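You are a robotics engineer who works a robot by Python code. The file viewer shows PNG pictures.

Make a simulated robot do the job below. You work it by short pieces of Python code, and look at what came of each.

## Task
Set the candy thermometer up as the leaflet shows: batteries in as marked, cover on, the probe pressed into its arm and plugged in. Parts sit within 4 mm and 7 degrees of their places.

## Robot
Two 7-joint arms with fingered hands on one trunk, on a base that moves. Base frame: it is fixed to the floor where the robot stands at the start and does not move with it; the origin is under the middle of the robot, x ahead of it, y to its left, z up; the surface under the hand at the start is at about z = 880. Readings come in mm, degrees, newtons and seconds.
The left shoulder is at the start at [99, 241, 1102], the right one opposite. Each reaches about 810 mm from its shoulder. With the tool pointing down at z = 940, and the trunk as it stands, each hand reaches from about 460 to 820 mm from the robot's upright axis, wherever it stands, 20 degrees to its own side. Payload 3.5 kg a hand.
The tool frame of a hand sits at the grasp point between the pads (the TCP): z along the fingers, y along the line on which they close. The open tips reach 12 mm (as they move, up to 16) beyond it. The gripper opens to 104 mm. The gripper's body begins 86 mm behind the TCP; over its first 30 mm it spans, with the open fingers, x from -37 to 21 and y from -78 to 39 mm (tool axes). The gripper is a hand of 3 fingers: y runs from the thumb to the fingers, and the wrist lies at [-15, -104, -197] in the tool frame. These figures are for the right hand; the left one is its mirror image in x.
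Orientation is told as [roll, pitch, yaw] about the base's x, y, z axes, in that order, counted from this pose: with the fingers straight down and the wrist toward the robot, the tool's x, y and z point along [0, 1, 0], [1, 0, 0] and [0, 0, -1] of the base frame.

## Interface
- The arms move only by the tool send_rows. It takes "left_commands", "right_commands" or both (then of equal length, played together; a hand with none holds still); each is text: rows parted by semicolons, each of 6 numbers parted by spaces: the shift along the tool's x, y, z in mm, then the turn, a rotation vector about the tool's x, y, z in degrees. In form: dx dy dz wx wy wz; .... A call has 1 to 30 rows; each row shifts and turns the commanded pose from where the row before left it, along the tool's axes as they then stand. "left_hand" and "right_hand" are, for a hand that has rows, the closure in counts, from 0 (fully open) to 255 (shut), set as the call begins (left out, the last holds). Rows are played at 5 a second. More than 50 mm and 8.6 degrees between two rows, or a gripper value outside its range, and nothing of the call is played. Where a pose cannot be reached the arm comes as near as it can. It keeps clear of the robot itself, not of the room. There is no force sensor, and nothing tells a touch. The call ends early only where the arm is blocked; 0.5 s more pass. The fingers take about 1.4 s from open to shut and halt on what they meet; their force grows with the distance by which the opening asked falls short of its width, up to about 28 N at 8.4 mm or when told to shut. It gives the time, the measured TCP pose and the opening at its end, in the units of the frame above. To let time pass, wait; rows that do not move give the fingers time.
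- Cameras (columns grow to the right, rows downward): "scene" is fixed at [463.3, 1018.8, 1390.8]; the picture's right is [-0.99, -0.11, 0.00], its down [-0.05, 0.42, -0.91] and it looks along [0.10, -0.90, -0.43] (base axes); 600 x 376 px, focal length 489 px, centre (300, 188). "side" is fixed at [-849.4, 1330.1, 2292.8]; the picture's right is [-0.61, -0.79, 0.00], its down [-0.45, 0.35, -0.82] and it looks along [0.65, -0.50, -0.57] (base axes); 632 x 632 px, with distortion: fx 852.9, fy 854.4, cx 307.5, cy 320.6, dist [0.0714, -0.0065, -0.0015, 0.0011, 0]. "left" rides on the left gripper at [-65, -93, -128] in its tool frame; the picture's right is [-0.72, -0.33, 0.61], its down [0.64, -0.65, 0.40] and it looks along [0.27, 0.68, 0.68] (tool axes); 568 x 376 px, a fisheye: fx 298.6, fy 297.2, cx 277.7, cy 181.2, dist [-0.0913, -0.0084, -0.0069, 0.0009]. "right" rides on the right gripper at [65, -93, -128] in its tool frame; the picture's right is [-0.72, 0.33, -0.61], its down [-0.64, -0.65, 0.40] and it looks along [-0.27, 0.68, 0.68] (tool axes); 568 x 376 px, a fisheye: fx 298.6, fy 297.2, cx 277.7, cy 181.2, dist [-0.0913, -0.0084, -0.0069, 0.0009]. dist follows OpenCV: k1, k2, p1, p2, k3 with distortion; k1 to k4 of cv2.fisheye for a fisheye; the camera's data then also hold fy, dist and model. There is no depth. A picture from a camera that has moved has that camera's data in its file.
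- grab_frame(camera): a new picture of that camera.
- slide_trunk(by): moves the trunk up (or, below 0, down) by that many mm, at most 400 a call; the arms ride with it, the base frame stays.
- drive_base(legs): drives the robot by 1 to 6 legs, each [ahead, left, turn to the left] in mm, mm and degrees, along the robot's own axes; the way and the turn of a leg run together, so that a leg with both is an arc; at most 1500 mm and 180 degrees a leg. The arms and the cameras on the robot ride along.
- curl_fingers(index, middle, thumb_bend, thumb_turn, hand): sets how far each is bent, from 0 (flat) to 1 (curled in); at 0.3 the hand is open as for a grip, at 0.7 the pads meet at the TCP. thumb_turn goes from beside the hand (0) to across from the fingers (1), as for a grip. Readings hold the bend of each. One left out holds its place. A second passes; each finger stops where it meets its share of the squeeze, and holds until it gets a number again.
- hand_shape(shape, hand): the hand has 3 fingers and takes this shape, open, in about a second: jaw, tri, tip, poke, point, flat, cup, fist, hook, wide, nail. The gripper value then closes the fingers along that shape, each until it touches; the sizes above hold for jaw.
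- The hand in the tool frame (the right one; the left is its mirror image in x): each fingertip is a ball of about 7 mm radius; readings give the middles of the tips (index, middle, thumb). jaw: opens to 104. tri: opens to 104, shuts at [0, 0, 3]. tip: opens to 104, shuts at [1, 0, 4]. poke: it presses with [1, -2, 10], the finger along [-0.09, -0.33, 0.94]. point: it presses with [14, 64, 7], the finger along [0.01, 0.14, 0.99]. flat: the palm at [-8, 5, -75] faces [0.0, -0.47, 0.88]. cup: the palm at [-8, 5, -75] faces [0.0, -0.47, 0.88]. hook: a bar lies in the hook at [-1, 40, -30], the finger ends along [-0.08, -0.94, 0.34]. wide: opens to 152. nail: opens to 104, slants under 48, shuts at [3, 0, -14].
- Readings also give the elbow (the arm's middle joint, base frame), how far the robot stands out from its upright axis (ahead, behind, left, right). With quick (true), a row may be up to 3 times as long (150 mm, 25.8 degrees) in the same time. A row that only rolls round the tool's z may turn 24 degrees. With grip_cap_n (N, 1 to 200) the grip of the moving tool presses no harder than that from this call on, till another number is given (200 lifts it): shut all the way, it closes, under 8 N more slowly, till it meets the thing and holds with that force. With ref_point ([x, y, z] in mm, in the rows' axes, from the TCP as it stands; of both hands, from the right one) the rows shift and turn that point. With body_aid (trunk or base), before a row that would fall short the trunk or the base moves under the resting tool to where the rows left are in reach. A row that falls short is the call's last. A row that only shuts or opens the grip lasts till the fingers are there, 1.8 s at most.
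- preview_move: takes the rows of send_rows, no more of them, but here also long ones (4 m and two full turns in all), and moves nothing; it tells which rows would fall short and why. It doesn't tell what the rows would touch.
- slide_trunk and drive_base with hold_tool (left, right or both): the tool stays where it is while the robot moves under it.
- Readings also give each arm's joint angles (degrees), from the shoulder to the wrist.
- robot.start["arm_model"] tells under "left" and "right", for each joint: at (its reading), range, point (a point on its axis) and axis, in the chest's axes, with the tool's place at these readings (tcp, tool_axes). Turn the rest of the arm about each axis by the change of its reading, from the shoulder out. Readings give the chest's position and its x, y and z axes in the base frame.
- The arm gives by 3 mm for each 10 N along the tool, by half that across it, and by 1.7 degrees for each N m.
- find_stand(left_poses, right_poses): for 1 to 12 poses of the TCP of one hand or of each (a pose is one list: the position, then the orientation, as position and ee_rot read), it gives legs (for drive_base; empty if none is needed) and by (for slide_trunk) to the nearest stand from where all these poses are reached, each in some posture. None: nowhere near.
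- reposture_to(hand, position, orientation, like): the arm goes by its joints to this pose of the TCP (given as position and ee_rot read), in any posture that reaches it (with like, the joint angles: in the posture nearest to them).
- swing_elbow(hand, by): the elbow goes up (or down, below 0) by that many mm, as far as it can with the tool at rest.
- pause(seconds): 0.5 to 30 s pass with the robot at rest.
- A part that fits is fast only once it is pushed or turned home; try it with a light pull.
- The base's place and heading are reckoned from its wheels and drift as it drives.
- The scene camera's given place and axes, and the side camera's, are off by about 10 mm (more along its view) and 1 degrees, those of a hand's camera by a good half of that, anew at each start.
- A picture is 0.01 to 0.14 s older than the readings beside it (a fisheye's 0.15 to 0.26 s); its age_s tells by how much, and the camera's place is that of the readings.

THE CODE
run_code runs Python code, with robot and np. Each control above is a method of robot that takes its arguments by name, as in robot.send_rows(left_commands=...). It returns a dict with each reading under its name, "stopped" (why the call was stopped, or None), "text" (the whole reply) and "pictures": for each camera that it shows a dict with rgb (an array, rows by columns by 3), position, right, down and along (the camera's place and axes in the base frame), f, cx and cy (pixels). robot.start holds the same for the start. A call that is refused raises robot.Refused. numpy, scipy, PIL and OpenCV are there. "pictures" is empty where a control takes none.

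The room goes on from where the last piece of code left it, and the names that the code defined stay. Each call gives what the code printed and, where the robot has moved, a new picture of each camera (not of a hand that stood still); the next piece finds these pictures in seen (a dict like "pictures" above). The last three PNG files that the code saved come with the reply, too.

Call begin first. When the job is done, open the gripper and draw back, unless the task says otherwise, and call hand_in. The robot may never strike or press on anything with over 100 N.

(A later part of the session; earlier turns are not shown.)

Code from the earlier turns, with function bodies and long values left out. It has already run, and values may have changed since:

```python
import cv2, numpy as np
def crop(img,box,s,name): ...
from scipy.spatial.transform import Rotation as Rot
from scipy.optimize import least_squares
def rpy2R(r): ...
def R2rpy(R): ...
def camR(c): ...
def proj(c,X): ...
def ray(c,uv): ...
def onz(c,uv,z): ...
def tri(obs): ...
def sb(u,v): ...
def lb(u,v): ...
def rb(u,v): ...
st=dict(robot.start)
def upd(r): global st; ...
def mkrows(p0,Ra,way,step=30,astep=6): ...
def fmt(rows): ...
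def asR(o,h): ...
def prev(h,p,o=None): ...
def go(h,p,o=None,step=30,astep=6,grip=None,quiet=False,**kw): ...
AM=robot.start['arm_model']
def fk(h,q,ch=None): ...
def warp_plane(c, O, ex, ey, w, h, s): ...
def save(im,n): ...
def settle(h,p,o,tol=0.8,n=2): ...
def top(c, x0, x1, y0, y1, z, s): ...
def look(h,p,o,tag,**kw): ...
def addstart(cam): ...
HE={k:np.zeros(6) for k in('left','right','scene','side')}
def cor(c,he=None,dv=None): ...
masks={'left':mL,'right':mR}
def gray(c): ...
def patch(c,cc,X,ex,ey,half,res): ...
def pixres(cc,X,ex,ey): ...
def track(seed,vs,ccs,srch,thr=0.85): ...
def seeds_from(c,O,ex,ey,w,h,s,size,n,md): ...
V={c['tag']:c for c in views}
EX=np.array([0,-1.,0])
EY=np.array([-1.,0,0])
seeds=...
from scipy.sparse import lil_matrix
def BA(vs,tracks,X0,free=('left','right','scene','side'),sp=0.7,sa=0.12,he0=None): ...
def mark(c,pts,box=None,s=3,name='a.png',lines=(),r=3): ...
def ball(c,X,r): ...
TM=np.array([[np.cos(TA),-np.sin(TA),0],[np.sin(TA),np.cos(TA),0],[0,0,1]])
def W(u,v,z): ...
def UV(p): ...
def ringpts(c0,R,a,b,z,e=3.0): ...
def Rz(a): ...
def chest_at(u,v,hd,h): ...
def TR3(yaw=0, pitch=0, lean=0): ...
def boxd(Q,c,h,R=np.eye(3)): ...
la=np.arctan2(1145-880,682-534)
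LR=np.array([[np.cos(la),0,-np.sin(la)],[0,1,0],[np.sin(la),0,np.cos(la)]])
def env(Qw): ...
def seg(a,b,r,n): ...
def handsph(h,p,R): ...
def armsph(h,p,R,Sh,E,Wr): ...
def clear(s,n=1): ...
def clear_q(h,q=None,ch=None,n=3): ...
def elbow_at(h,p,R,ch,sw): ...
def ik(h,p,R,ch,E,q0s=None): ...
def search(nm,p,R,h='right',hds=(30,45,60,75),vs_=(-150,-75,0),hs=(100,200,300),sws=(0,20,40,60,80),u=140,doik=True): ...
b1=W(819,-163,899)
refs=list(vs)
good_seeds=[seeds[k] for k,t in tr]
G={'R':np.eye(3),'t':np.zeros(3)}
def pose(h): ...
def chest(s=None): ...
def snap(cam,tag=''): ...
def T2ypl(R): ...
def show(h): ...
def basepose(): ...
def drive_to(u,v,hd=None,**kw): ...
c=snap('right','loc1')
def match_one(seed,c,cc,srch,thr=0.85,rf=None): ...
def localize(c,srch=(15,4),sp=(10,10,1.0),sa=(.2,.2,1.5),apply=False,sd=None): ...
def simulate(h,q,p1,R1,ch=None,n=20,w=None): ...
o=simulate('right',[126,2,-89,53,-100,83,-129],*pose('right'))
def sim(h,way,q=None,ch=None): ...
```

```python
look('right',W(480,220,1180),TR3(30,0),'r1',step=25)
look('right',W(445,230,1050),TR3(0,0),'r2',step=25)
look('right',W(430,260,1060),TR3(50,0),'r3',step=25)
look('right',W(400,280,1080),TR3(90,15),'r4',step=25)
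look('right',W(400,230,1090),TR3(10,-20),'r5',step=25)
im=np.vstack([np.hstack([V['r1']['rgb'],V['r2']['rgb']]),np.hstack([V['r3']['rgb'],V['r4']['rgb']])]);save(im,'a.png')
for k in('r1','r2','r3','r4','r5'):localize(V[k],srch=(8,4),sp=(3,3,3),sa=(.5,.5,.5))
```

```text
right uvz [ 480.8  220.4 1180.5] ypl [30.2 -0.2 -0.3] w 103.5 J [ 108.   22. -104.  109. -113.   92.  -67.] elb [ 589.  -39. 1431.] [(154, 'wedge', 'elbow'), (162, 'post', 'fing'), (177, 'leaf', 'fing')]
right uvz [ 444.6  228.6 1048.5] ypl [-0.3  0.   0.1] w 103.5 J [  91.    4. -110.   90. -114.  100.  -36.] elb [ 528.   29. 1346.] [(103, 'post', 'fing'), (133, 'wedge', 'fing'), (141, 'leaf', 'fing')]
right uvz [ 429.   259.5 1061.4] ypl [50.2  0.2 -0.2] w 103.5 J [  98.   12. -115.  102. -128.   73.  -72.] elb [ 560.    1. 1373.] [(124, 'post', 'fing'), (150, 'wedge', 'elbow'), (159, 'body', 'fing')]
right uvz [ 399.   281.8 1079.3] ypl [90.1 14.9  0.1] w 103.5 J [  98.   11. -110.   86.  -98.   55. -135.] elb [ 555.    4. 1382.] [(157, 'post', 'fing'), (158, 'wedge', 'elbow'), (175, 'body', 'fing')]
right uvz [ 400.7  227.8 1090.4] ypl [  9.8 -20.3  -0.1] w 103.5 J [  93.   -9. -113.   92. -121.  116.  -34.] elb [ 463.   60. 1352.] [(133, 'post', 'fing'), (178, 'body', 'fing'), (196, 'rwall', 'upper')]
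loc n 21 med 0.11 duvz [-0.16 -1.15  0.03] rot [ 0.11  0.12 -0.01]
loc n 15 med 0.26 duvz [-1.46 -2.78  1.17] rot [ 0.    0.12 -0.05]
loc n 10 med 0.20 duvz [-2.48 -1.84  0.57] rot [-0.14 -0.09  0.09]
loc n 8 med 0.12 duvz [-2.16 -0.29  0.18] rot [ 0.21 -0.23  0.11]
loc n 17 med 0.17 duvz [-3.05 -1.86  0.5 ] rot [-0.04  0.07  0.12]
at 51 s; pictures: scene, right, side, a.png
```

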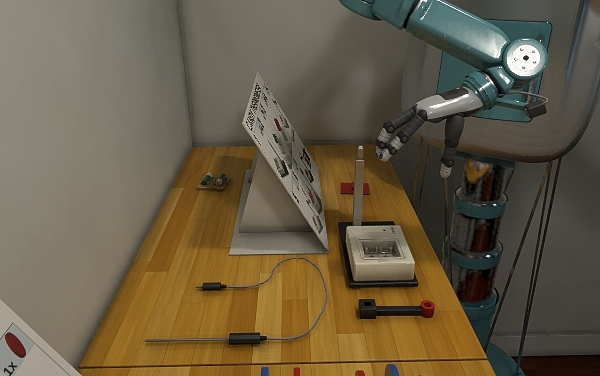

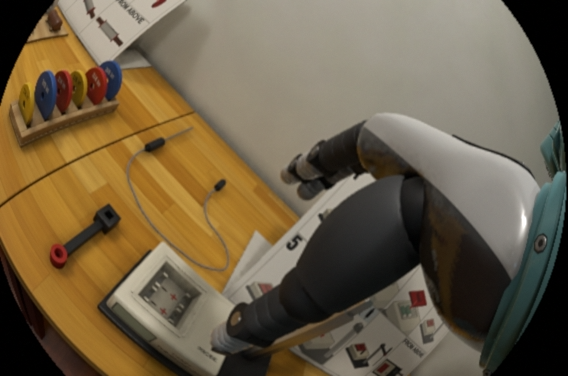

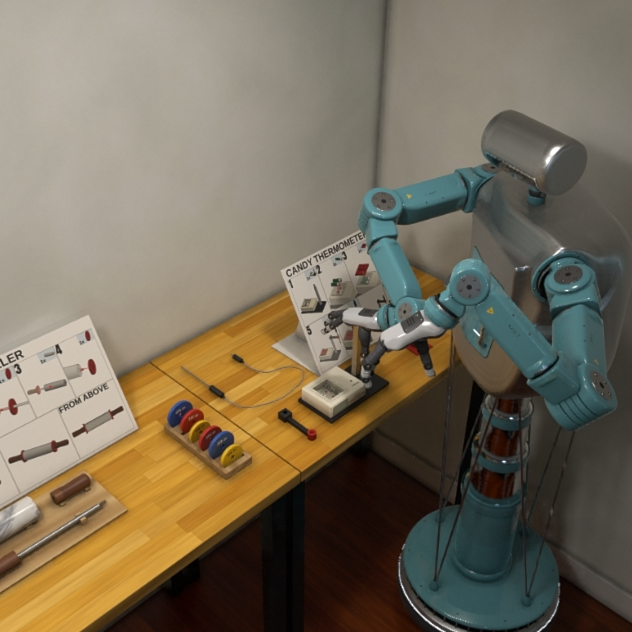

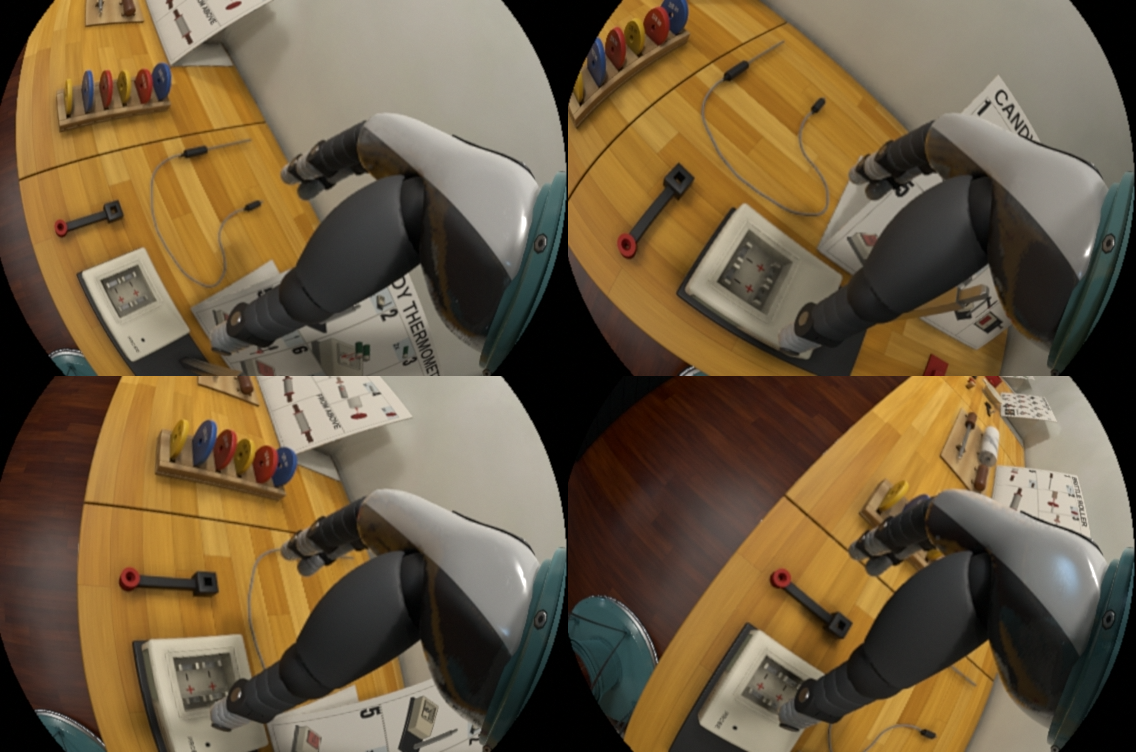

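```python
def xform(c,D,t):
    c['position']=D@c['position']+t;c['tp']=D@c['tp']+t;c['tR']=D@c['tR']
    for k in('right','down','along'):c[k]=D@c[k]
    c.pop('cc',None)
xform(V['loc1'],G['R'],G['t']);V['loc1']['dv']=np.zeros(6)
def BA2(vs,tracks,X0,grp,sp=0.7,sa=0.12,verbose=True):
    cams=['left','right','scene','side'];nv=len(vs)
    x0=np.r_[np.concatenate([HE[k] for k in cams]),np.zeros(3),np.zeros(6*nv),np.array(X0).ravel()]
    o0=24;o1=27;o2=o1+6*nv;C0=W(450,100,0)
    byv=[[(j,uv) for j,t in enumerate(tracks) for (i,uv) in t if i==iv] for iv in range(nv)]
    idx=[np.array([j for j,_ in b],int) for b in byv];uvs=[np.array([u for _,u in b]) for b in byv]
    ing=[any(c is g for g in grp) for c in vs]
    def gx(g): D=Rz(g[2]);return D,C0-D@C0+np.r_[g[:2],0]
    def f(x):
        out=[];X=x[o2:].reshape(-1,3);D,t=gx(x[o0:o1])
        for iv,c in enumerate(vs):
            if len(idx[iv])==0:continue
            Y=X[idx[iv]]
            if ing[iv]:Y=(Y-t)@D
            e=(proj(cor(c,x[6*cams.index(c['cam']):][:6],x[o1+6*iv:][:6]),Y)-uvs[iv]).ravel()/0.3
            out.append(np.sign(e)*np.sqrt(2*np.log1p(e*e/2)))
        for k,cam in enumerate(cams): out.append(x[6*k:6*k+6]/(np.array([4,4,4,.6,.6,.6]) if k<2 else np.array([10,10,20,1,1,1.])))
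        out.append(x[o0:o1]/[10,10,2]);out.append((x[o1:o2].reshape(-1,6)/np.array([sp]*3+[sa]*3)).ravel())
        return np.concatenate(out)
    m=len(f(x0));Sp=lil_matrix((m,len(x0)),dtype=int);r=0
    for iv,c in enumerate(vs):
        for j in idx[iv]:
            k=cams.index(c['cam']);Sp[r:r+2,6*k:6*k+6]=1;Sp[r:r+2,o0:o1]=1
            Sp[r:r+2,o1+6*iv:o1+6*iv+6]=1;Sp[r:r+2,o2+3*j:o2+3*j+3]=1;r+=2
    for i in range(o2):Sp[r+i,i]=1
    from scipy.optimize._numdiff import approx_derivative,group_columns
    g=group_columns(Sp);x=x0.copy();lam=1e-3;fx=f(x)
    for it in range(60):
        J=approx_derivative(f,x,method='2-point',abs_step=1e-4,f0=fx,sparsity=(Sp,g));A=(J.T@J).toarray();b=J.T@fx
        for tr_ in range(8):
            dx=-np.linalg.solve(A+lam*np.eye(len(x)),b);fn=f(x+dx)
            if fn@fn<fx@fx:break
            lam*=10
        else:break
        imp=fx@fx-fn@fn;x=x+dx;fx=fn;lam=max(lam/5,1e-6)
        if imp<0.02:break
    sd=np.sqrt(np.diag(np.linalg.inv(A+1e-6*np.eye(len(x)))))
    for k,cam in enumerate(cams):HE[cam]=x[6*k:6*k+6];print(cam,np.array2string(HE[cam],precision=2),'+-',np.array2string(sd[6*k:6*k+6],precision=2))
    print('grp',np.array2string(x[o0:o1],precision=2),np.array2string(sd[o0:o1],precision=2));D,t=gx(x[o0:o1])
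    for c in grp:xform(c,D,t)
    if grp:G['t']=D@G['t']+t;G['R']=D@G['R']
    X=x[o2:].reshape(-1,3)
    for iv,c in enumerate(vs):
        c['dv']=x[o1+6*iv:][:6];c.pop('cc',None)
        if len(idx[iv]) and verbose:print(' ',c['tag'],len(idx[iv]),'med err %.2f'%np.median(np.linalg.norm(proj(cor(c),X[idx[iv]])-uvs[iv],axis=1)),np.array2string(c['dv'],precision=2))
    return X,sd[o2:].reshape(-1,3)
nb=len(seeds)
seeds+=seeds_from(V['r2'],[800,560,879.5],EX,EY,330,330,1.5,14,30,15)
seeds+=seeds_from(V['r3'],[560,560,879.5],EX,EY,140,250,1.5,14,8,15)
grp=[V[k] for k in('loc1','r1','r2','r3','r4','r5')];vs=refs+grp
for it,srch in enumerate((5,3)):
    ccs=[cor(c) for c in vs]
    tr=[(k,track(s,vs,ccs,srch)) for k,s in enumerate(seeds)];tr=[(k,t) for k,t in tr if len(t)>=3]
    X,sdX=BA2(vs,[t for k,t in tr],[seeds[k][0] for k,t in tr],grp,verbose=it)
    for (k,t),x in zip(tr,X):
        if np.linalg.norm(seeds[k][0]-x)<25: seeds[k][0]=x
refs=list(vs);good_seeds=[seeds[k] for (k,t),s in zip(tr,sdX) if s.max()<1.5]
print(len(good_seeds))
for (k,t),x in zip(tr,X):
    if nb>k>=nb-19:print(k-nb+19,len(t),UV(x))
```

```text
left [-4.42 -6.33 -6.45 -0.25 -0.05 -0.03] +- [0.8  0.64 0.85 0.09 0.09 0.08]
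right [ 2.23 -0.16  3.55  0.64  0.51 -0.03] +- [0.79 0.8  0.84 0.09 0.08 0.08]
scene [ -1.7   -5.52 -14.87  -0.38  -0.69   0.55] +- [4.44 3.79 3.08 0.25 0.26 0.29]
side [-3.2  -1.49 -9.77 -0.18  0.22 -0.56] +- [8.48 8.88 6.18 0.22 0.22 0.14]
grp [-1.19 -1.25  0.09] [0.67 0.64 0.1 ]
left [-4.29 -6.33 -6.24 -0.27 -0.05 -0.05] +- [0.8  0.63 0.85 0.09 0.09 0.08]
right [ 2.12 -0.12  3.8   0.65  0.48 -0.05] +- [0.78 0.79 0.84 0.09 0.08 0.08]
scene [ -1.43  -5.29 -14.26  -0.39  -0.71   0.5 ] +- [4.27 3.76 2.98 0.25 0.25 0.28]
side [ -4.3   -1.38 -11.83  -0.19   0.25  -0.58] +- [8.28 8.86 6.08 0.22 0.21 0.14]
grp [-0.09 -0.14 -0.02] [0.67 0.64 0.09]
  leaflet 55 med err 0.05 [ 0.18  0.15 -0.23  0.05 -0.03  0.09]
  leaflet2 53 med err 0.05 [-0.2  -0.36 -0.46  0.01  0.09 -0.06]
  body1 35 med err 0.11 [ 0.42 -0.6   0.04 -0.02 -0.02  0.08]
  body2 20 med err 0.10 [-0.7   0.12 -0.29  0.   -0.03  0.07]
  body3 20 med err 0.15 [ 0.02 -0.19  0.18 -0.14 -0.02 -0.03]
  body4 52 med err 0.07 [ 0.29 -0.1   0.25  0.01 -0.05 -0.05]
  body5 42 med err 0.06 [ 0.08  1.04  0.42 -0.   -0.07 -0.07]
  body6 38 med err 0.08 [-0.1  -0.57  0.03  0.05 -0.04  0.03]
  probe1 19 med err 0.21 [ 0.34 -0.44 -0.56  0.    0.01 -0.05]
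  start_left 54 med err 0.10 [-0.15  0.79  0.38  0.03  0.08  0.03]
  start_right 59 med err 0.05 [-0.18  0.16  0.17  0.04  0.01  0.08]
  start_scene 14 med err 0.15 [0. 0. 0. 0. 0. 0.]
  start_side 6 med err 0.09 [0. 0. 0. 0. 0. 0.]
  loc1 46 med err 0.11 [ 0.63  1.04  0.58  0.37 -0.26  0.  ]
  r1 42 med err 0.11 [ 0.54  0.6  -0.55  0.01  0.03 -0.07]
  r2 37 med err 0.18 [ 0.22 -0.96  0.45 -0.05  0.14 -0.08]
  r3 19 med err 0.17 [-0.65 -0.94 -0.12 -0.1  -0.02  0.04]
  r4 11 med err 0.11 [-0.08  0.16 -0.2   0.04 -0.08 -0.01]
  r5 33 med err 0.08 [-0.65  0.1  -0.12 -0.12  0.11  0.  ]
82
0 6 [429.9 160.8 931.4]
1 7 [458.5 222.8 910.9]
2 9 [434.1 222.5 910.7]
3 7 [458.2 236.  911.3]
4 8 [433.4 236.  911.1]
5 9 [408.5 160.1 931.2]
6 10 [476.5 254.  930.1]
7 9 [475.2 200.2 930.6]
8 10 [411.9 199.6 931.2]
9 12 [411.7 254.5 930.1]
10 4 [475.  333.3 895.1]
11 8 [382.8 336.8 888.9]
12 3 [735.9 278.8 884.8]
13 6 [ 448.7 -136.   884. ]
14 6 [723.6 173.4 884.8]
15 9 [663.1 232.6 881.2]
16 12 [621.7 230.5 880.9]
17 8 [618.2 304.5 880.9]
18 9 [578.1 305.5 880.8]
at 51 s; pictures: none, as the robot has not moved
```

```python
Sc=cor(V['start_scene']);Dc=cor(V['start_side']);Rc=cor(V['start_right'])
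print('floor line',UV(onz(Sc,(570,356),0)),UV(onz(Sc,(595,356),0)))
def vline(obs):
    A=[];b=[]
    for c,uv in obs:
        d=ray(c,uv);n=np.array([-d[1],d[0]]);n/=np.linalg.norm(n);A.append(n);b.append(n@c['position'][:2])
    x=np.linalg.lstsq(np.array(A),np.array(b),rcond=None)[0];return UV(np.r_[x,0]),np.array(A)@x-b
print('corner',vline([(Sc,(191,130)),(Sc,(179,10)),(Dc,(375,200)),(Dc,(386,10)),(Rc,(540,78))]))
print('back edge',[UV(onz(Sc,uv,881)).round() for uv in(sb(218,303),sb(0,712))])
def env(Qw):
    Q=Qw@TM
    return {'leaf':boxd(Q,np.array([608,-43,1013.5]),np.array([153,213,3]),LR),
     'wedge':np.maximum.reduce([np.abs(Q[:,1]+42)-125,(Q[:,0]-718)*0.94+(Q[:,2]-880)*0.34,-(Q[:,0]-534)*np.sin(la)+(Q[:,2]-880)*np.cos(la),Q[:,2]-1120]),
     'back':909-Q[:,0],'rwall':Q[:,1]+475,
     'table':boxd(Q,np.array([620,500,861]),np.array([290,950,20])),
     'post':boxd(Q,np.array([472,99,977]),np.array([8,8,98])),
     'body':boxd(Q,np.array([445,204,905]),np.array([52,66,26]))}
b=basepose();print(b)
q=sim('right',[(W(480,200,1200),TR3(20,0)),(W(700,0,1250),TR3(20,20)),(W(790,-130,1220),TR3(10,25)),(W(810,-160,1100),TR3(0,22)),(W(819,-163,1000),TR3(0,18)),(b1,TR3(0,15))])
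```

```text
floor line [-439.5 -439.     0. ] [-534.2 -436.8    0. ]
corner (array([ 909.6, -453.8,    0. ]), array([-3.1,  1.6,  4.6,  0.4, -3.7]))
back edge [array([ 910., -431.,  881.]), array([910., 190., 881.])]
[ 142.  -115.1   55.3]
 sim [ 480.  200. 1200.] [ 106.   22.  -99.  111. -110.  102.  -59.] err 0 elb [ 589.  -41. 1428.] min (132, 'post', 'fing') end [(171, 'post', 'fing'), (178, 'leaf', 'fing')]
 sim [ 700.    0. 1250.] [ 113.   73.  -94.  107.  -95.   97. -113.] err 0 elb [ 650. -294. 1401.] min (103, 'leaf', 'fing') end [(115, 'rwall', 'elbow'), (129, 'leaf', 'fing')]
 sim [ 790. -130. 1220.] [ 113.   89.  -96.   94.  -98.   97. -131.] err 0 elb [ 625. -367. 1371.] min (38, 'back', 'palm') end [(38, 'back', 'palm'), (42, 'rwall', 'elbow')]
 sim [ 810. -160. 1100.] [ 102.   94. -107.   95. -104.   76. -121.] err 0 elb [ 611. -390. 1354.] min (19, 'rwall', 'elbow') end [(19, 'rwall', 'elbow'), (21, 'back', 'fing')]
 sim [ 819. -163. 1000.] [  93.   89. -118.   91. -110.   54. -112.] err 0 elb [ 623. -371. 1348.] min (17, 'back', 'fing') end [(17, 'back', 'fing'), (38, 'rwall', 'elbow')]
 sim [ 819. -163.  899.] [  79.   77. -126.   80. -118.   34.  -96.] err 0 elb [ 643. -318. 1324.] min (17, 'back', 'fing') end [(19, 'leaf', 'fore'), (21, 'back', 'fing')]
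at 51 s; pictures: none, as the robot has not moved
```

```python
_env0=env
def env(Qw):
    d=_env0(Qw);d['rwall']=(Qw@TM)[:,1]+455;return d
def swivel(h,q,dz,ch=None):
    ch=ch or chest();q=np.array(q,float);p0,Ra,pts,_=fk(h,q,ch);z1=pts[3][2]+dz;lo,hi=np.array(AM[h]['range']).T
    for i in range(200):
        p,R,pts,ax=fk(h,q,ch);J=np.vstack([np.cross(ax,p-pts).T,ax.T*200]);n=np.linalg.svd(J)[2][-1]
        g=(np.cross(ax[:3],pts[3]-pts[:3])[:,2]@n[:3]);e=z1-pts[3][2]
        if abs(e)<0.5:break
        err=np.r_[p0-p,Rot.from_matrix(Ra@R.T).as_rotvec()*200]
        q=np.clip(q+np.degrees(n*np.clip(e/g,-.03,.03)+np.linalg.pinv(J)@err),lo,hi)
    return q
way=[(W(700,0,1250),TR3(20,20)),(W(790,-130,1220),TR3(10,25)),(W(810,-160,1100),TR3(0,22)),(W(819,-163,1000),TR3(0,18)),(b1,TR3(0,15))]
q1=simulate('right',st['right_joint angles'],W(480,200,1200),TR3(20,0))[-1][0]
for dz in(40,70):
    q=swivel('right',q1,dz);print(dz,q);sim('right',way,q)
for v,hd in((-50,55),(-50,48)):
  for dz in(0,35):
    ch=chest_at(142,v,hd,250);print(v,hd,dz)
    q=simulate('right',q1,W(480,260,1200),TR3(20,0),ch)[-1][0];q=swivel('right',q,dz,ch);sim('right',way,q,ch)
```

```text
40 [ 115.4   19.9 -108.5  110.6 -103.9   93.5  -56.3]
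 sim [ 700.    0. 1250.] [ 126.   72. -110.  107.  -93.   93. -112.] err 0 elb [ 646. -298. 1419.] min (91, 'rwall', 'elbow') end [(91, 'rwall', 'elbow'), (129, 'leaf', 'fing')]
 sim [ 790. -130. 1220.] [ 128.   89. -111.   94.  -98.   97. -131.] err 0 elb [ 625. -368. 1372.] min (21, 'rwall', 'elbow') end [(21, 'rwall', 'elbow'), (38, 'back', 'palm')]
 sim [ 810. -160. 1100.] [ 118.   95. -121.   95. -105.   77. -121.] err 0 elb [ 611. -391. 1347.] min (-2, 'rwall', 'elbow') end [(-2, 'rwall', 'elbow'), (21, 'back', 'fing')]
 sim [ 819. -163. 1000.] [ 108.   89. -134.   91. -110.   54. -112.] err 0 elb [ 623. -370. 1349.] min (-2, 'rwall', 'elbow') end [(17, 'back', 'fing'), (19, 'rwall', 'elbow')]
 sim [ 819. -163.  899.] [  90.   74. -141.   80. -116.   30.  -92.] err 0 elb [ 648. -306. 1334.] min (17, 'back', 'fing') end [(21, 'back', 'fing'), (21, 'leaf', 'fore')]
70 [ 122.2   17.3 -116.1  110.6  -99.3   86.2  -54.8]
 sim [ 700.    0. 1250.] [ 136.   71. -122.  107.  -90.   89. -112.] err 0 elb [ 641. -300. 1436.] min (89, 'rwall', 'elbow') end [(89, 'rwall', 'elbow'), (129, 'leaf', 'fing')]
 sim [ 790. -130. 1220.] [ 140.   88. -124.   94.  -97.   96. -131.] err 0 elb [ 624. -368. 1374.] min (21, 'rwall', 'elbow') end [(21, 'rwall', 'elbow'), (38, 'back', 'palm')]
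 sim [ 810. -160. 1100.] [ 132.   96. -133.   95. -107.   78. -122.] err 0 elb [ 610. -391. 1340.] min (-2, 'rwall', 'elbow') end [(-2, 'rwall', 'elbow'), (21, 'back', 'fing')]
 sim [ 819. -163. 1000.] [ 121.   89. -147.   91. -110.   53. -112.] err 1 elb [ 624. -369. 1351.] min (-2, 'rwall', 'elbow') end [(17, 'back', 'fing'), (20, 'rwall', 'elbow')]
 sim [ 819. -163.  899.] [  93.   73. -147.   80. -116.   28.  -90.] err 1 elb [ 650. -300. 1339.] min (17, 'back', 'fing') end [(21, 'back', 'fing'), (22, 'leaf', 'fore')]
-50 55 0
 sim [ 700.    0. 1250.] [ 116.   85.  -92.  115.  -94.  101. -117.] err 0 elb [ 635. -285. 1376.] min (103, 'leaf', 'fing') end [(104, 'rwall', 'elbow'), (129, 'leaf', 'fing')]
 sim [ 790. -130. 1220.] [ 115.   98.  -93.   96.  -99.  101. -139.] err 0 elb [ 602. -340. 1348.] min (38, 'back', 'palm') end [(38, 'back', 'palm'), (49, 'rwall', 'elbow')]
 sim [ 810. -160. 1100.] [ 108.  104. -107.   97. -105.   78. -130.] err 0 elb [ 581. -364. 1333.] min (21, 'back', 'fing') end [(21, 'back', 'fing'), (25, 'rwall', 'elbow')]
 sim [ 819. -163. 1000.] [ 102.  100. -124.   93. -111.   55. -122.] err 0 elb [ 592. -351. 1333.] min (17, 'back', 'fing') end [(17, 'back', 'fing'), (38, 'rwall', 'elbow')]
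 sim [ 819. -163.  899.] [  91.   85. -140.   83. -117.   29. -101.] err 0 elb [ 630. -293. 1331.] min (17, 'back', 'fing') end [(17, 'leaf', 'fore'), (21, 'back', 'fing')]
-50 55 35
 sim [ 700.    0. 1250.] [ 129.   84. -106.  115.  -94.  100. -117.] err 0 elb [ 633. -286. 1382.] min (103, 'leaf', 'fing') end [(103, 'rwall', 'elbow'), (129, 'leaf', 'fing')]
 sim [ 790. -130. 1220.] [ 129.   98. -105.   96. -101.  103. -139.] err 0 elb [ 604. -337. 1339.] min (38, 'back', 'palm') end [(38, 'back', 'palm'), (52, 'rwall', 'elbow')]
 sim [ 810. -160. 1100.] [ 123.  106. -118.   97. -109.   83. -132.] err 0 elb [ 579. -363. 1313.] min (21, 'back', 'fing') end [(21, 'back', 'fing'), (26, 'rwall', 'elbow')]
 sim [ 819. -163. 1000.] [ 119.  103. -136.   93. -114.   59. -124.] err 0 elb [ 586. -356. 1314.] min (17, 'back', 'fing') end [(17, 'back', 'fing'), (33, 'rwall', 'elbow')]
 sim [ 819. -163.  899.] [  97.   84. -147.   83. -117.   28. -100.] err 6 elb [ 632. -290. 1333.] min (17, 'back', 'fing') end [(18, 'leaf', 'fore'), (21, 'back', 'fing')]
-50 48 0
 sim [ 700.    0. 1250.] [ 113.   73.  -92.  109.  -94.   97. -118.] err 0 elb [ 627. -289. 1394.] min (100, 'rwall', 'elbow') end [(100, 'rwall', 'elbow'), (129, 'leaf', 'fing')]
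 sim [ 790. -130. 1220.] [ 112.   86.  -94.   92.  -96.   96. -138.] err 0 elb [ 600. -347. 1369.] min (38, 'back', 'palm') end [(38, 'back', 'palm'), (42, 'rwall', 'elbow')]
 sim [ 810. -160. 1100.] [ 101.   91. -104.   93. -102.   75. -128.] err 0 elb [ 586. -368. 1350.] min (21, 'back', 'fing') end [(21, 'back', 'fing'), (21, 'rwall', 'elbow')]
 sim [ 819. -163. 1000.] [  91.   87. -114.   89. -108.   53. -120.] err 0 elb [ 597. -352. 1341.] min (17, 'back', 'fing') end [(17, 'back', 'fing'), (37, 'rwall', 'elbow')]
 sim [ 819. -163.  899.] [  77.   76. -122.   79. -115.   33. -106.] err 0 elb [ 619. -308. 1314.] min (12, 'leaf', 'fore') end [(12, 'leaf', 'fore'), (21, 'back', 'fing')]
-50 48 35
 sim [ 700.    0. 1250.] [ 125.   72. -106.  109.  -91.   94. -117.] err 0 elb [ 623. -293. 1410.] min (96, 'rwall', 'elbow') end [(96, 'rwall', 'elbow'), (129, 'leaf', 'fing')]
 sim [ 790. -130. 1220.] [ 125.   86. -108.   92.  -96.   95. -138.] err 0 elb [ 599. -348. 1373.] min (38, 'back', 'palm') end [(38, 'back', 'palm'), (41, 'rwall', 'elbow')]
 sim [ 810. -160. 1100.] [ 114.   91. -118.   93. -102.   75. -128.] err 0 elb [ 586. -368. 1349.] min (21, 'back', 'fing') end [(21, 'back', 'fing'), (21, 'rwall', 'elbow')]
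 sim [ 819. -163. 1000.] [ 104.   86. -128.   89. -107.   52. -120.] err 0 elb [ 598. -350. 1345.] min (17, 'back', 'fing') end [(17, 'back', 'fing'), (39, 'rwall', 'elbow')]
 sim [ 819. -163.  899.] [  87.   74. -135.   79. -113.   30. -104.] err 0 elb [ 625. -298. 1324.] min (14, 'leaf', 'fore') end [(14, 'leaf', 'fore'), (21, 'back', 'fing')]
at 51 s; pictures: none, as the robot has not moved
```

```python
for vv in(-40,-80):
  for dz in(0,40):
    print(vv,dz);q=swivel('right',q1,dz)
    way=[(W(700,40,1250),TR3(20,20)),(W(790,vv,1220),TR3(0,22)),(W(800,vv,1100),TR3(0,20)),(W(805,vv,980),TR3(0,20)),(W(812,-163,960),TR3(0,18)),(b1,TR3(0,15))]
    sim('right',way,q)
```

```text
-40 0
 sim [ 700.   40. 1250.] [ 112.   66.  -94.  101.  -96.   96. -111.] err 0 elb [ 655. -257. 1409.] min (103, 'leaf', 'fing') end [(129, 'leaf', 'fing'), (132, 'rwall', 'elbow')]
 sim [ 790.  -40. 1220.] [ 110.   75.  -97.   90. -100.   95. -111.] err 0 elb [ 649. -303. 1390.] min (41, 'back', 'fing') end [(41, 'back', 'fing'), (86, 'rwall', 'elbow')]
 sim [ 800.  -40. 1100.] [  97.   76. -104.   91. -105.   76. -106.] err 0 elb [ 650. -305. 1363.] min (34, 'back', 'fing') end [(34, 'back', 'fing'), (80, 'leaf', 'fing')]
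 sim [805. -40. 980.] [  84.   69. -110.   81. -108.   57. -102.] err 0 elb [ 655. -272. 1331.] min (29, 'back', 'fing') end [(29, 'back', 'fing'), (42, 'leaf', 'cam')]
 sim [ 812. -163.  960.] [  80.   86. -113.   88. -112.   47. -108.] err 0 elb [ 629. -357. 1340.] min (24, 'back', 'fing') end [(24, 'back', 'fing'), (32, 'rwall', 'elbow')]
 sim [ 819. -163.  899.] [  72.   78. -118.   80. -118.   35.  -97.] err 0 elb [ 641. -324. 1318.] min (17, 'leaf', 'fore') end [(17, 'leaf', 'fore'), (21, 'back', 'fing')]
-40 40
 sim [ 700.   40. 1250.] [ 123.   65. -109.  101.  -92.   91. -111.] err 0 elb [ 650. -261. 1432.] min (103, 'leaf', 'fing') end [(128, 'rwall', 'elbow'), (129, 'leaf', 'fing')]
 sim [ 790.  -40. 1220.] [ 122.   74. -112.   90.  -96.   92. -111.] err 0 elb [ 646. -305. 1405.] min (41, 'back', 'fing') end [(41, 'back', 'fing'), (84, 'rwall', 'elbow')]
 sim [ 800.  -40. 1100.] [ 110.   75. -119.   91. -102.   72. -105.] err 0 elb [ 650. -302. 1378.] min (34, 'back', 'fing') end [(34, 'back', 'fing'), (80, 'leaf', 'fing')]
 sim [805. -40. 980.] [  93.   67. -124.   81. -104.   53. -101.] err 0 elb [ 658. -263. 1348.] min (29, 'back', 'fing') end [(29, 'back', 'fing'), (42, 'leaf', 'cam')]
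 sim [ 812. -163.  960.] [  93.   85. -127.   88. -111.   46. -107.] err 0 elb [ 631. -354. 1344.] min (24, 'back', 'fing') end [(24, 'back', 'fing'), (35, 'rwall', 'elbow')]
 sim [ 819. -163.  899.] [  83.   76. -132.   80. -117.   33.  -94.] err 0 elb [ 645. -314. 1327.] min (20, 'leaf', 'fore') end [(20, 'leaf', 'fore'), (21, 'back', 'fing')]
-80 0
 sim [ 700.   40. 1250.] [ 112.   66.  -94.  101.  -96.   96. -111.] err 0 elb [ 655. -257. 1409.] min (103, 'leaf', 'fing') end [(129, 'leaf', 'fing'), (132, 'rwall', 'elbow')]
 sim [ 790.  -80. 1220.] [ 111.   82.  -96.   94. -100.   96. -114.] err 0 elb [ 639. -336. 1381.] min (41, 'back', 'fing') end [(41, 'back', 'fing'), (53, 'rwall', 'elbow')]
 sim [ 800.  -80. 1100.] [  99.   83. -105.   95. -106.   76. -109.] err 0 elb [ 638. -339. 1361.] min (34, 'back', 'fing') end [(34, 'back', 'fing'), (50, 'rwall', 'elbow')]
 sim [805. -80. 980.] [  86.   75. -113.   86. -108.   55. -104.] err 0 elb [ 649. -305. 1338.] min (29, 'back', 'fing') end [(29, 'back', 'fing'), (42, 'leaf', 'cam')]
 sim [ 812. -163.  960.] [  83.   86. -116.   88. -112.   47. -107.] err 0 elb [ 630. -356. 1340.] min (24, 'back', 'fing') end [(24, 'back', 'fing'), (33, 'rwall', 'elbow')]
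 sim [ 819. -163.  899.] [  74.   77. -120.   80. -118.   35.  -97.] err 0 elb [ 641. -322. 1320.] min (18, 'leaf', 'fore') end [(18, 'leaf', 'fore'), (21, 'back', 'fing')]
-80 40
 sim [ 700.   40. 1250.] [ 123.   65. -109.  101.  -92.   91. -111.] err 0 elb [ 650. -261. 1432.] min (103, 'leaf', 'fing') end [(128, 'rwall', 'elbow'), (129, 'leaf', 'fing')]
 sim [ 790.  -80. 1220.] [ 125.   81. -112.   94.  -98.   94. -114.] err 0 elb [ 637. -338. 1390.] min (41, 'back', 'fing') end [(41, 'back', 'fing'), (51, 'rwall', 'elbow')]
 sim [ 800.  -80. 1100.] [ 113.   82. -121.   95. -105.   74. -109.] err 0 elb [ 639. -338. 1370.] min (34, 'back', 'fing') end [(34, 'back', 'fing'), (51, 'rwall', 'elbow')]
 sim [805. -80. 980.] [  97.   74. -128.   86. -106.   51. -103.] err 0 elb [ 652. -297. 1352.] min (29, 'back', 'fing') end [(29, 'back', 'fing'), (42, 'leaf', 'cam')]
 sim [ 812. -163.  960.] [  96.   85. -130.   88. -111.   45. -107.] err 0 elb [ 631. -353. 1345.] min (24, 'back', 'fing') end [(24, 'back', 'fing'), (36, 'rwall', 'elbow')]
 sim [ 819. -163.  899.] [  85.   76. -134.   80. -117.   32.  -94.] err 0 elb [ 646. -312. 1329.] min (20, 'leaf', 'fore') end [(20, 'leaf', 'fore'), (21, 'back', 'fing')]
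at 51 s; pictures: none, as the robot has not moved
```

```python
def safe(h,p,R,mn=15,ignore=(),**kw):
    o=simulate(h,st[h+'_joint angles'],p,R)
    cl=min(c_ for x,_ in o for c_ in clear_q(h,x,None,8) if c_[1] not in ignore and (c_[1],c_[2]) not in ignore);er=max(e for _,e in o)
    if cl[0]<mn or er>kw.pop('maxerr',3): raise RuntimeError('unsafe %s err %.1f q %s'%(cl,er,o[-1][0]))
    r=go(h,p,R,**kw)
    if r.get('stopped'): raise RuntimeError('stopped')
    dq=np.abs(o[-1][0]-st[h+'_joint angles']).max()
    if dq>4:print('  joints differ from the prediction by',dq)
    return r
safe('right',W(480,200,1200),TR3(20,0),grip=190,step=25)
upd(robot.swing_elbow(hand='right',by=25));show('right')
safe('right',W(700,40,1250),TR3(20,20),step=25)
safe('right',W(790,-40,1220),TR3(0,22),step=20)
upd(robot.pause(seconds=0.5));c=snap('right','t1')
def topu(c,u0,u1,v0,v1,z,s,grid=0):
    im=warp_plane(c,W(u1,v1,z),TM@EX,TM@EY,v1-v0,u1-u0,s).copy()
    if grid:
        for u in range(int(np.ceil(u0/grid)*grid),int(u1),grid):
            y=int((u1-u)*s);cv2.line(im,(0,y),(12,y),(0,255,255),1);cv2.putText(im,str(u),(14,y+4),0,0.4,(0,255,255),1)
        for v in range(int(np.ceil(v0/grid)*grid),int(v1),grid):
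            x=int((v1-v)*s);cv2.line(im,(x,0),(x,12),(0,255,255),1);cv2.putText(im,str(v),(x-12,24),0,0.4,(0,255,255),1)
    return im
save(topu(cor(c),690,920,-300,0,895,3.5,20),'a.png')
print(st['right_fingertips'],st['right_bend'])
```

```text
right uvz [ 479.6  202.3 1199.4] ypl [20.2  0.1  0.3] w 27.3 J [ 114.   21. -106.  110. -105.   96.  -58.] elb [ 581.  -46. 1458.] [(173, 'post', 'fing'), (179, 'wedge', 'fing'), (180, 'leaf', 'fing')]
  joints differ from the prediction by 7.7528152410989435
right uvz [ 480.   202.3 1199.2] ypl [20.2 -0.1  0.3] w 25.8 J [ 120.   19. -111.  110. -101.   90.  -56.] elb [ 568.  -46. 1477.] [(171, 'post', 'fing'), (177, 'wedge', 'fing'), (178, 'leaf', 'fing')]
right uvz [ 699.5   37.3 1252.2] ypl [20.  20.3 -0.4] w 25.8 J [ 128.   64. -114.  100.  -89.   90. -112.] elb [ 647. -261. 1439.] [(128, 'rwall', 'elbow'), (131, 'leaf', 'fing'), (136, 'back', 'palm')]
right uvz [ 789.8  -41.4 1219.5] ypl [-0.2 21.9  0.3] w 25.8 J [ 125.   74. -114.   90.  -95.   92. -111.] elb [ 645. -304. 1401.] [(41, 'back', 'fing'), (83, 'rwall', 'elbow'), (139, 'leaf', 'fing')]
[[6.5, 19.9, 4.2], [-10.6, 20.0, 4.2], [0.0, -20.6, 3.2]] [0.6, 0.6, 0.6, 1.0]
at 59 s; pictures: scene, right, side, a.png
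```

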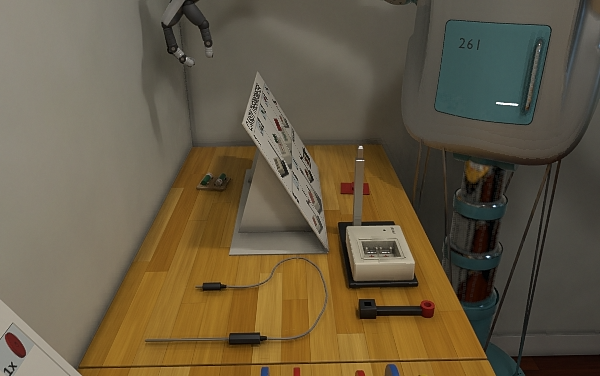

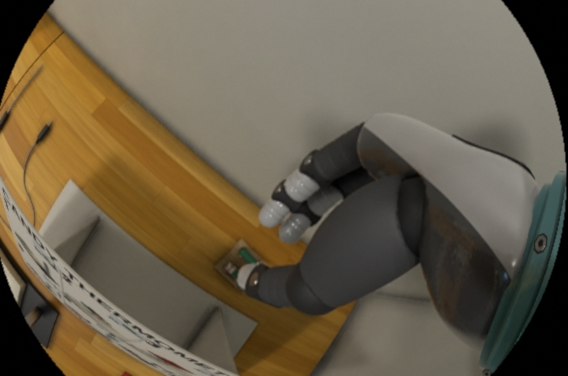

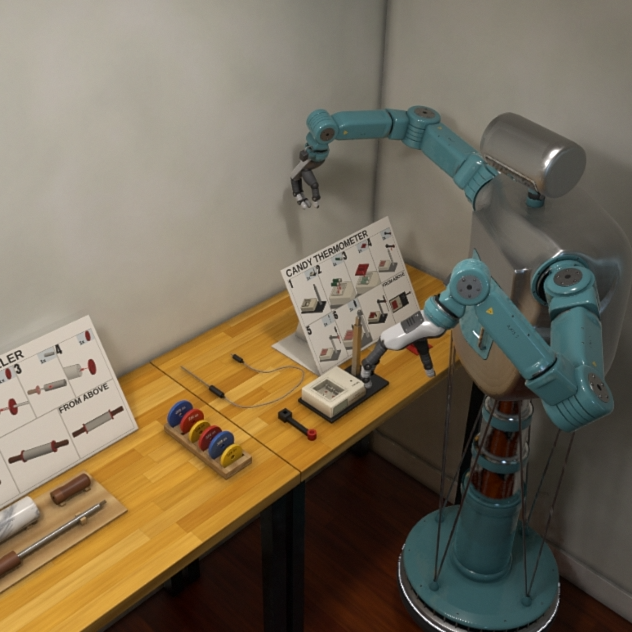

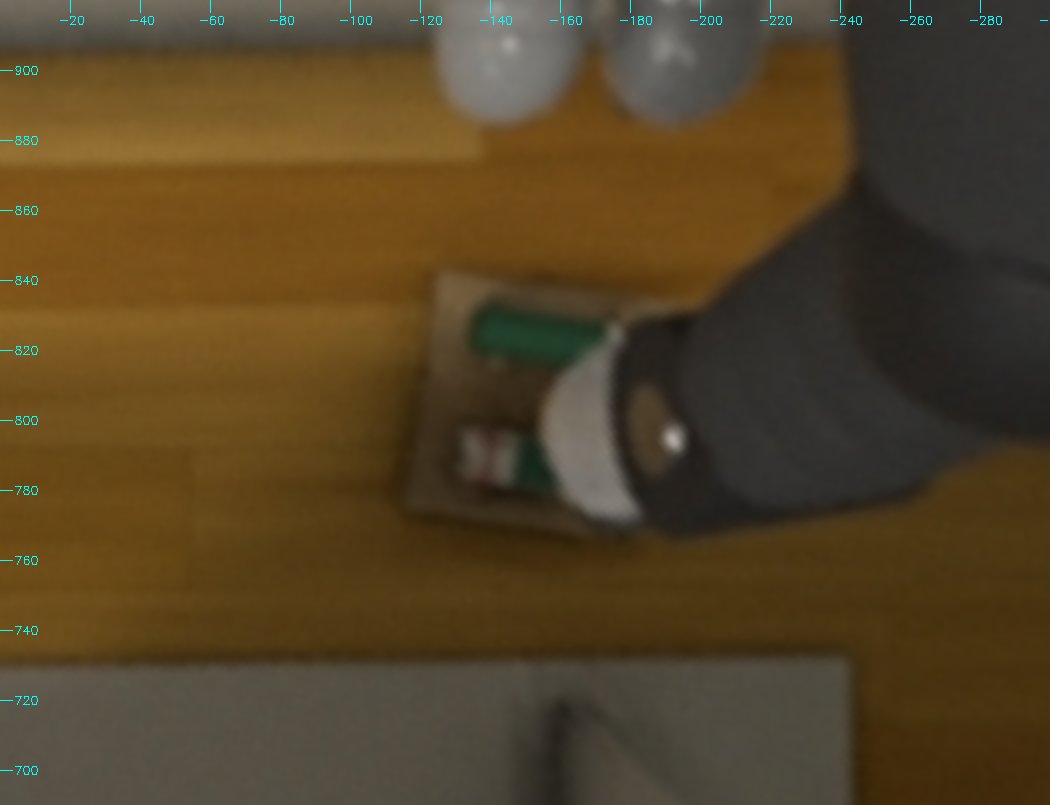

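```python
safe('right',W(800,-50,1100),TR3(0,20),step=15)
upd(robot.pause(seconds=0.5));c=snap('right','t2')
safe('right',W(805,-120,1010),TR3(-4,20),step=12)
upd(robot.pause(seconds=0.5));c=snap('right','t3')
save(topu(cor(V['t2']),750,860,-210,-100,897,7,10),'a.png')
save(topu(cor(V['t3']),750,860,-210,-100,897,7,10),'b.png')
```

```text
right uvz [ 798.9  -49.5 1098.6] ypl [-0.7 20.2 -0.2] w 25.8 J [ 112.   76. -121.   92. -102.   73. -106.] elb [ 645. -310. 1374.] [(33, 'back', 'fing'), (79, 'rwall', 'elbow'), (80, 'leaf', 'fing')]
right uvz [ 806.2 -118.7 1010.2] ypl [-3.5 20.2 -0. ] w 25.8 J [ 101.   84. -123.   92. -108.   60. -105.] elb [ 636. -347. 1345.] [(28, 'back', 'fing'), (43, 'rwall', 'elbow'), (59, 'leaf', 'cam')]
  joints differ from the prediction by 4.21686198943469
at 65 s; pictures: scene, right, side, a.png, b.png
```

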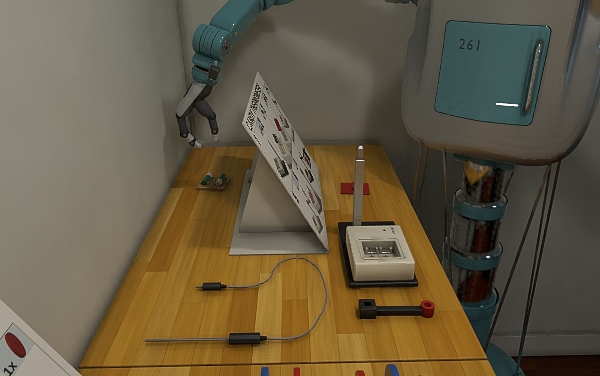

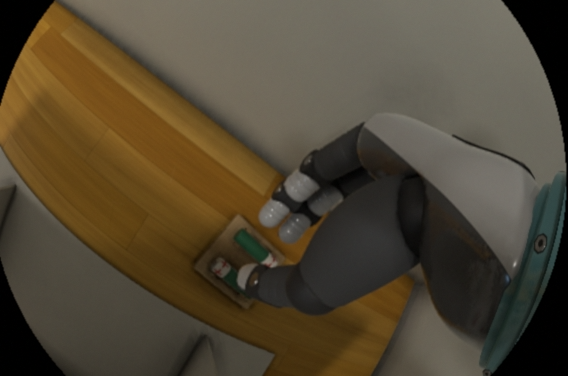

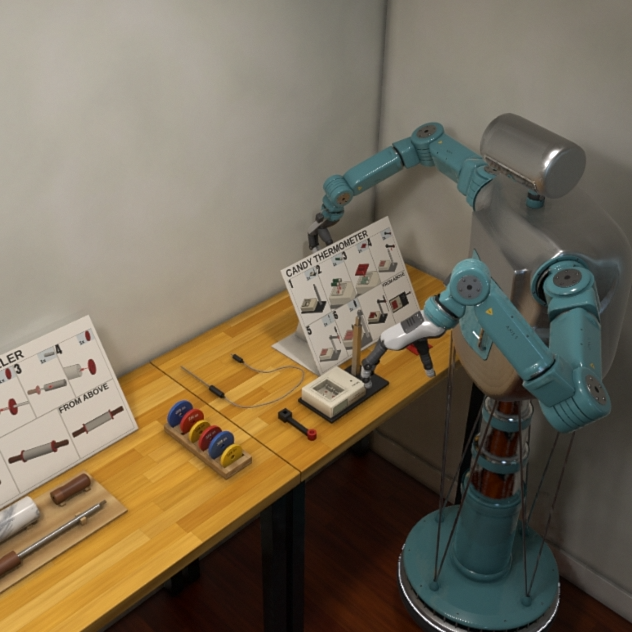

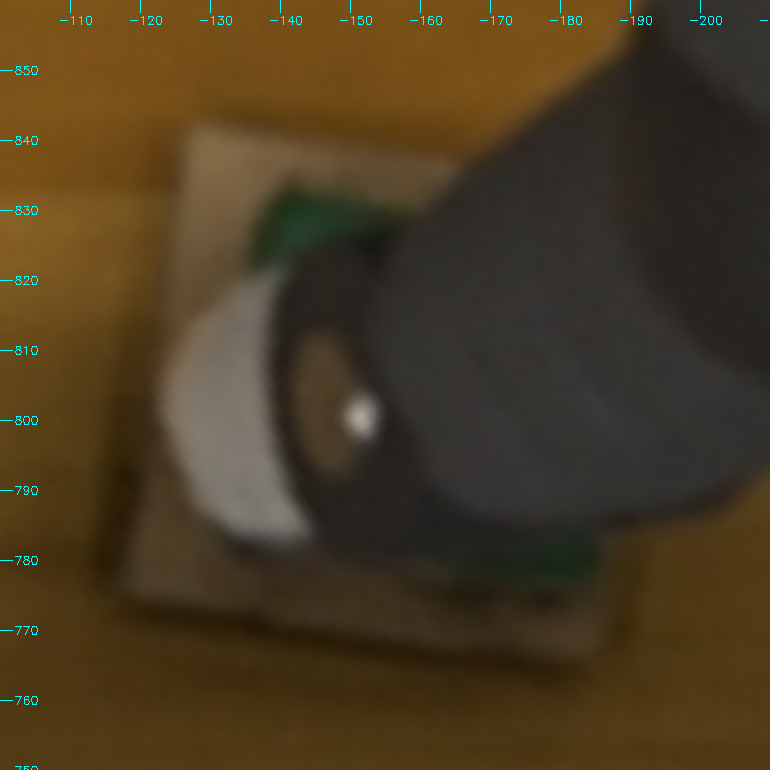

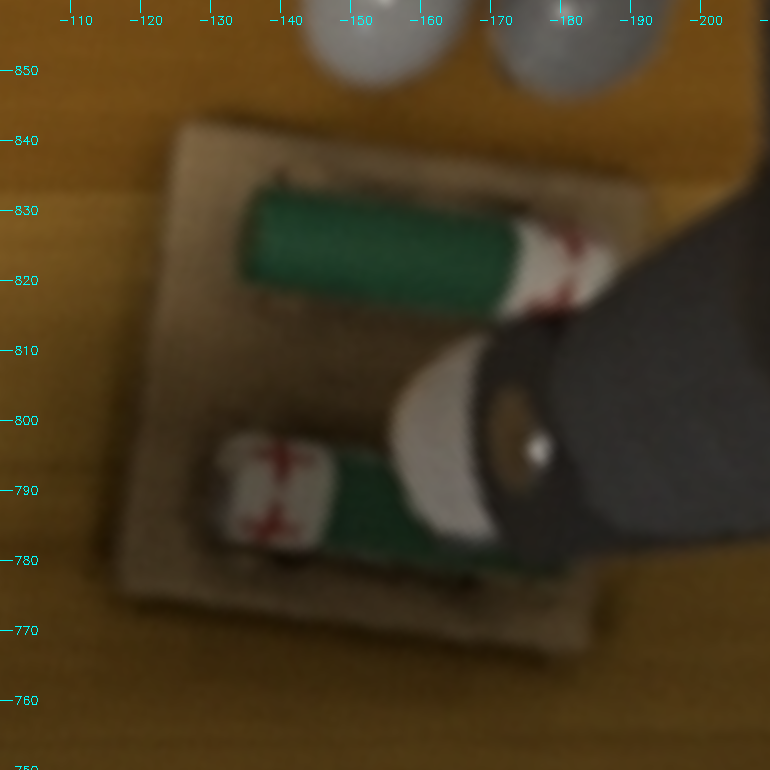

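```python
def still(h,tag):
    upd(robot.pause(seconds=0.5));return snap(h,tag)
safe('right',W(810,-80,950),TR3(-7,18),step=12);still('right','t4')
safe('right',W(815,-160,945),TR3(-7,17),step=10);still('right','t5')
save(topu(cor(V['t4']),750,860,-210,-100,897,7,10),'a.png')
save(topu(cor(V['t5']),750,860,-210,-100,897,7,10),'b.png')
crop(snap('scene','s1')['rgb'],(160,20,280,205),6,'c.png')
```

```text
right uvz [810.6 -80.6 949.3] ypl [-7.1 17.8 -0. ] w 25.8 J [  86.   72. -120.   83. -111.   52.  -92.] elb [ 656. -286. 1325.] [(26, 'back', 'fing'), (44, 'leaf', 'wrist'), (83, 'table', 'fing')]
  joints differ from the prediction by 6.616439815578218
right uvz [ 813.3 -159.   946.1] ypl [-7.1 17.3 -0. ] w 25.8 J [  85.   83. -120.   88. -114.   48.  -97.] elb [ 633. -349. 1333.] [(23, 'back', 'fing'), (42, 'leaf', 'fore'), (42, 'rwall', 'elbow')]
at 69 s; pictures: scene, right, side, a.png, b.png, c.png
```

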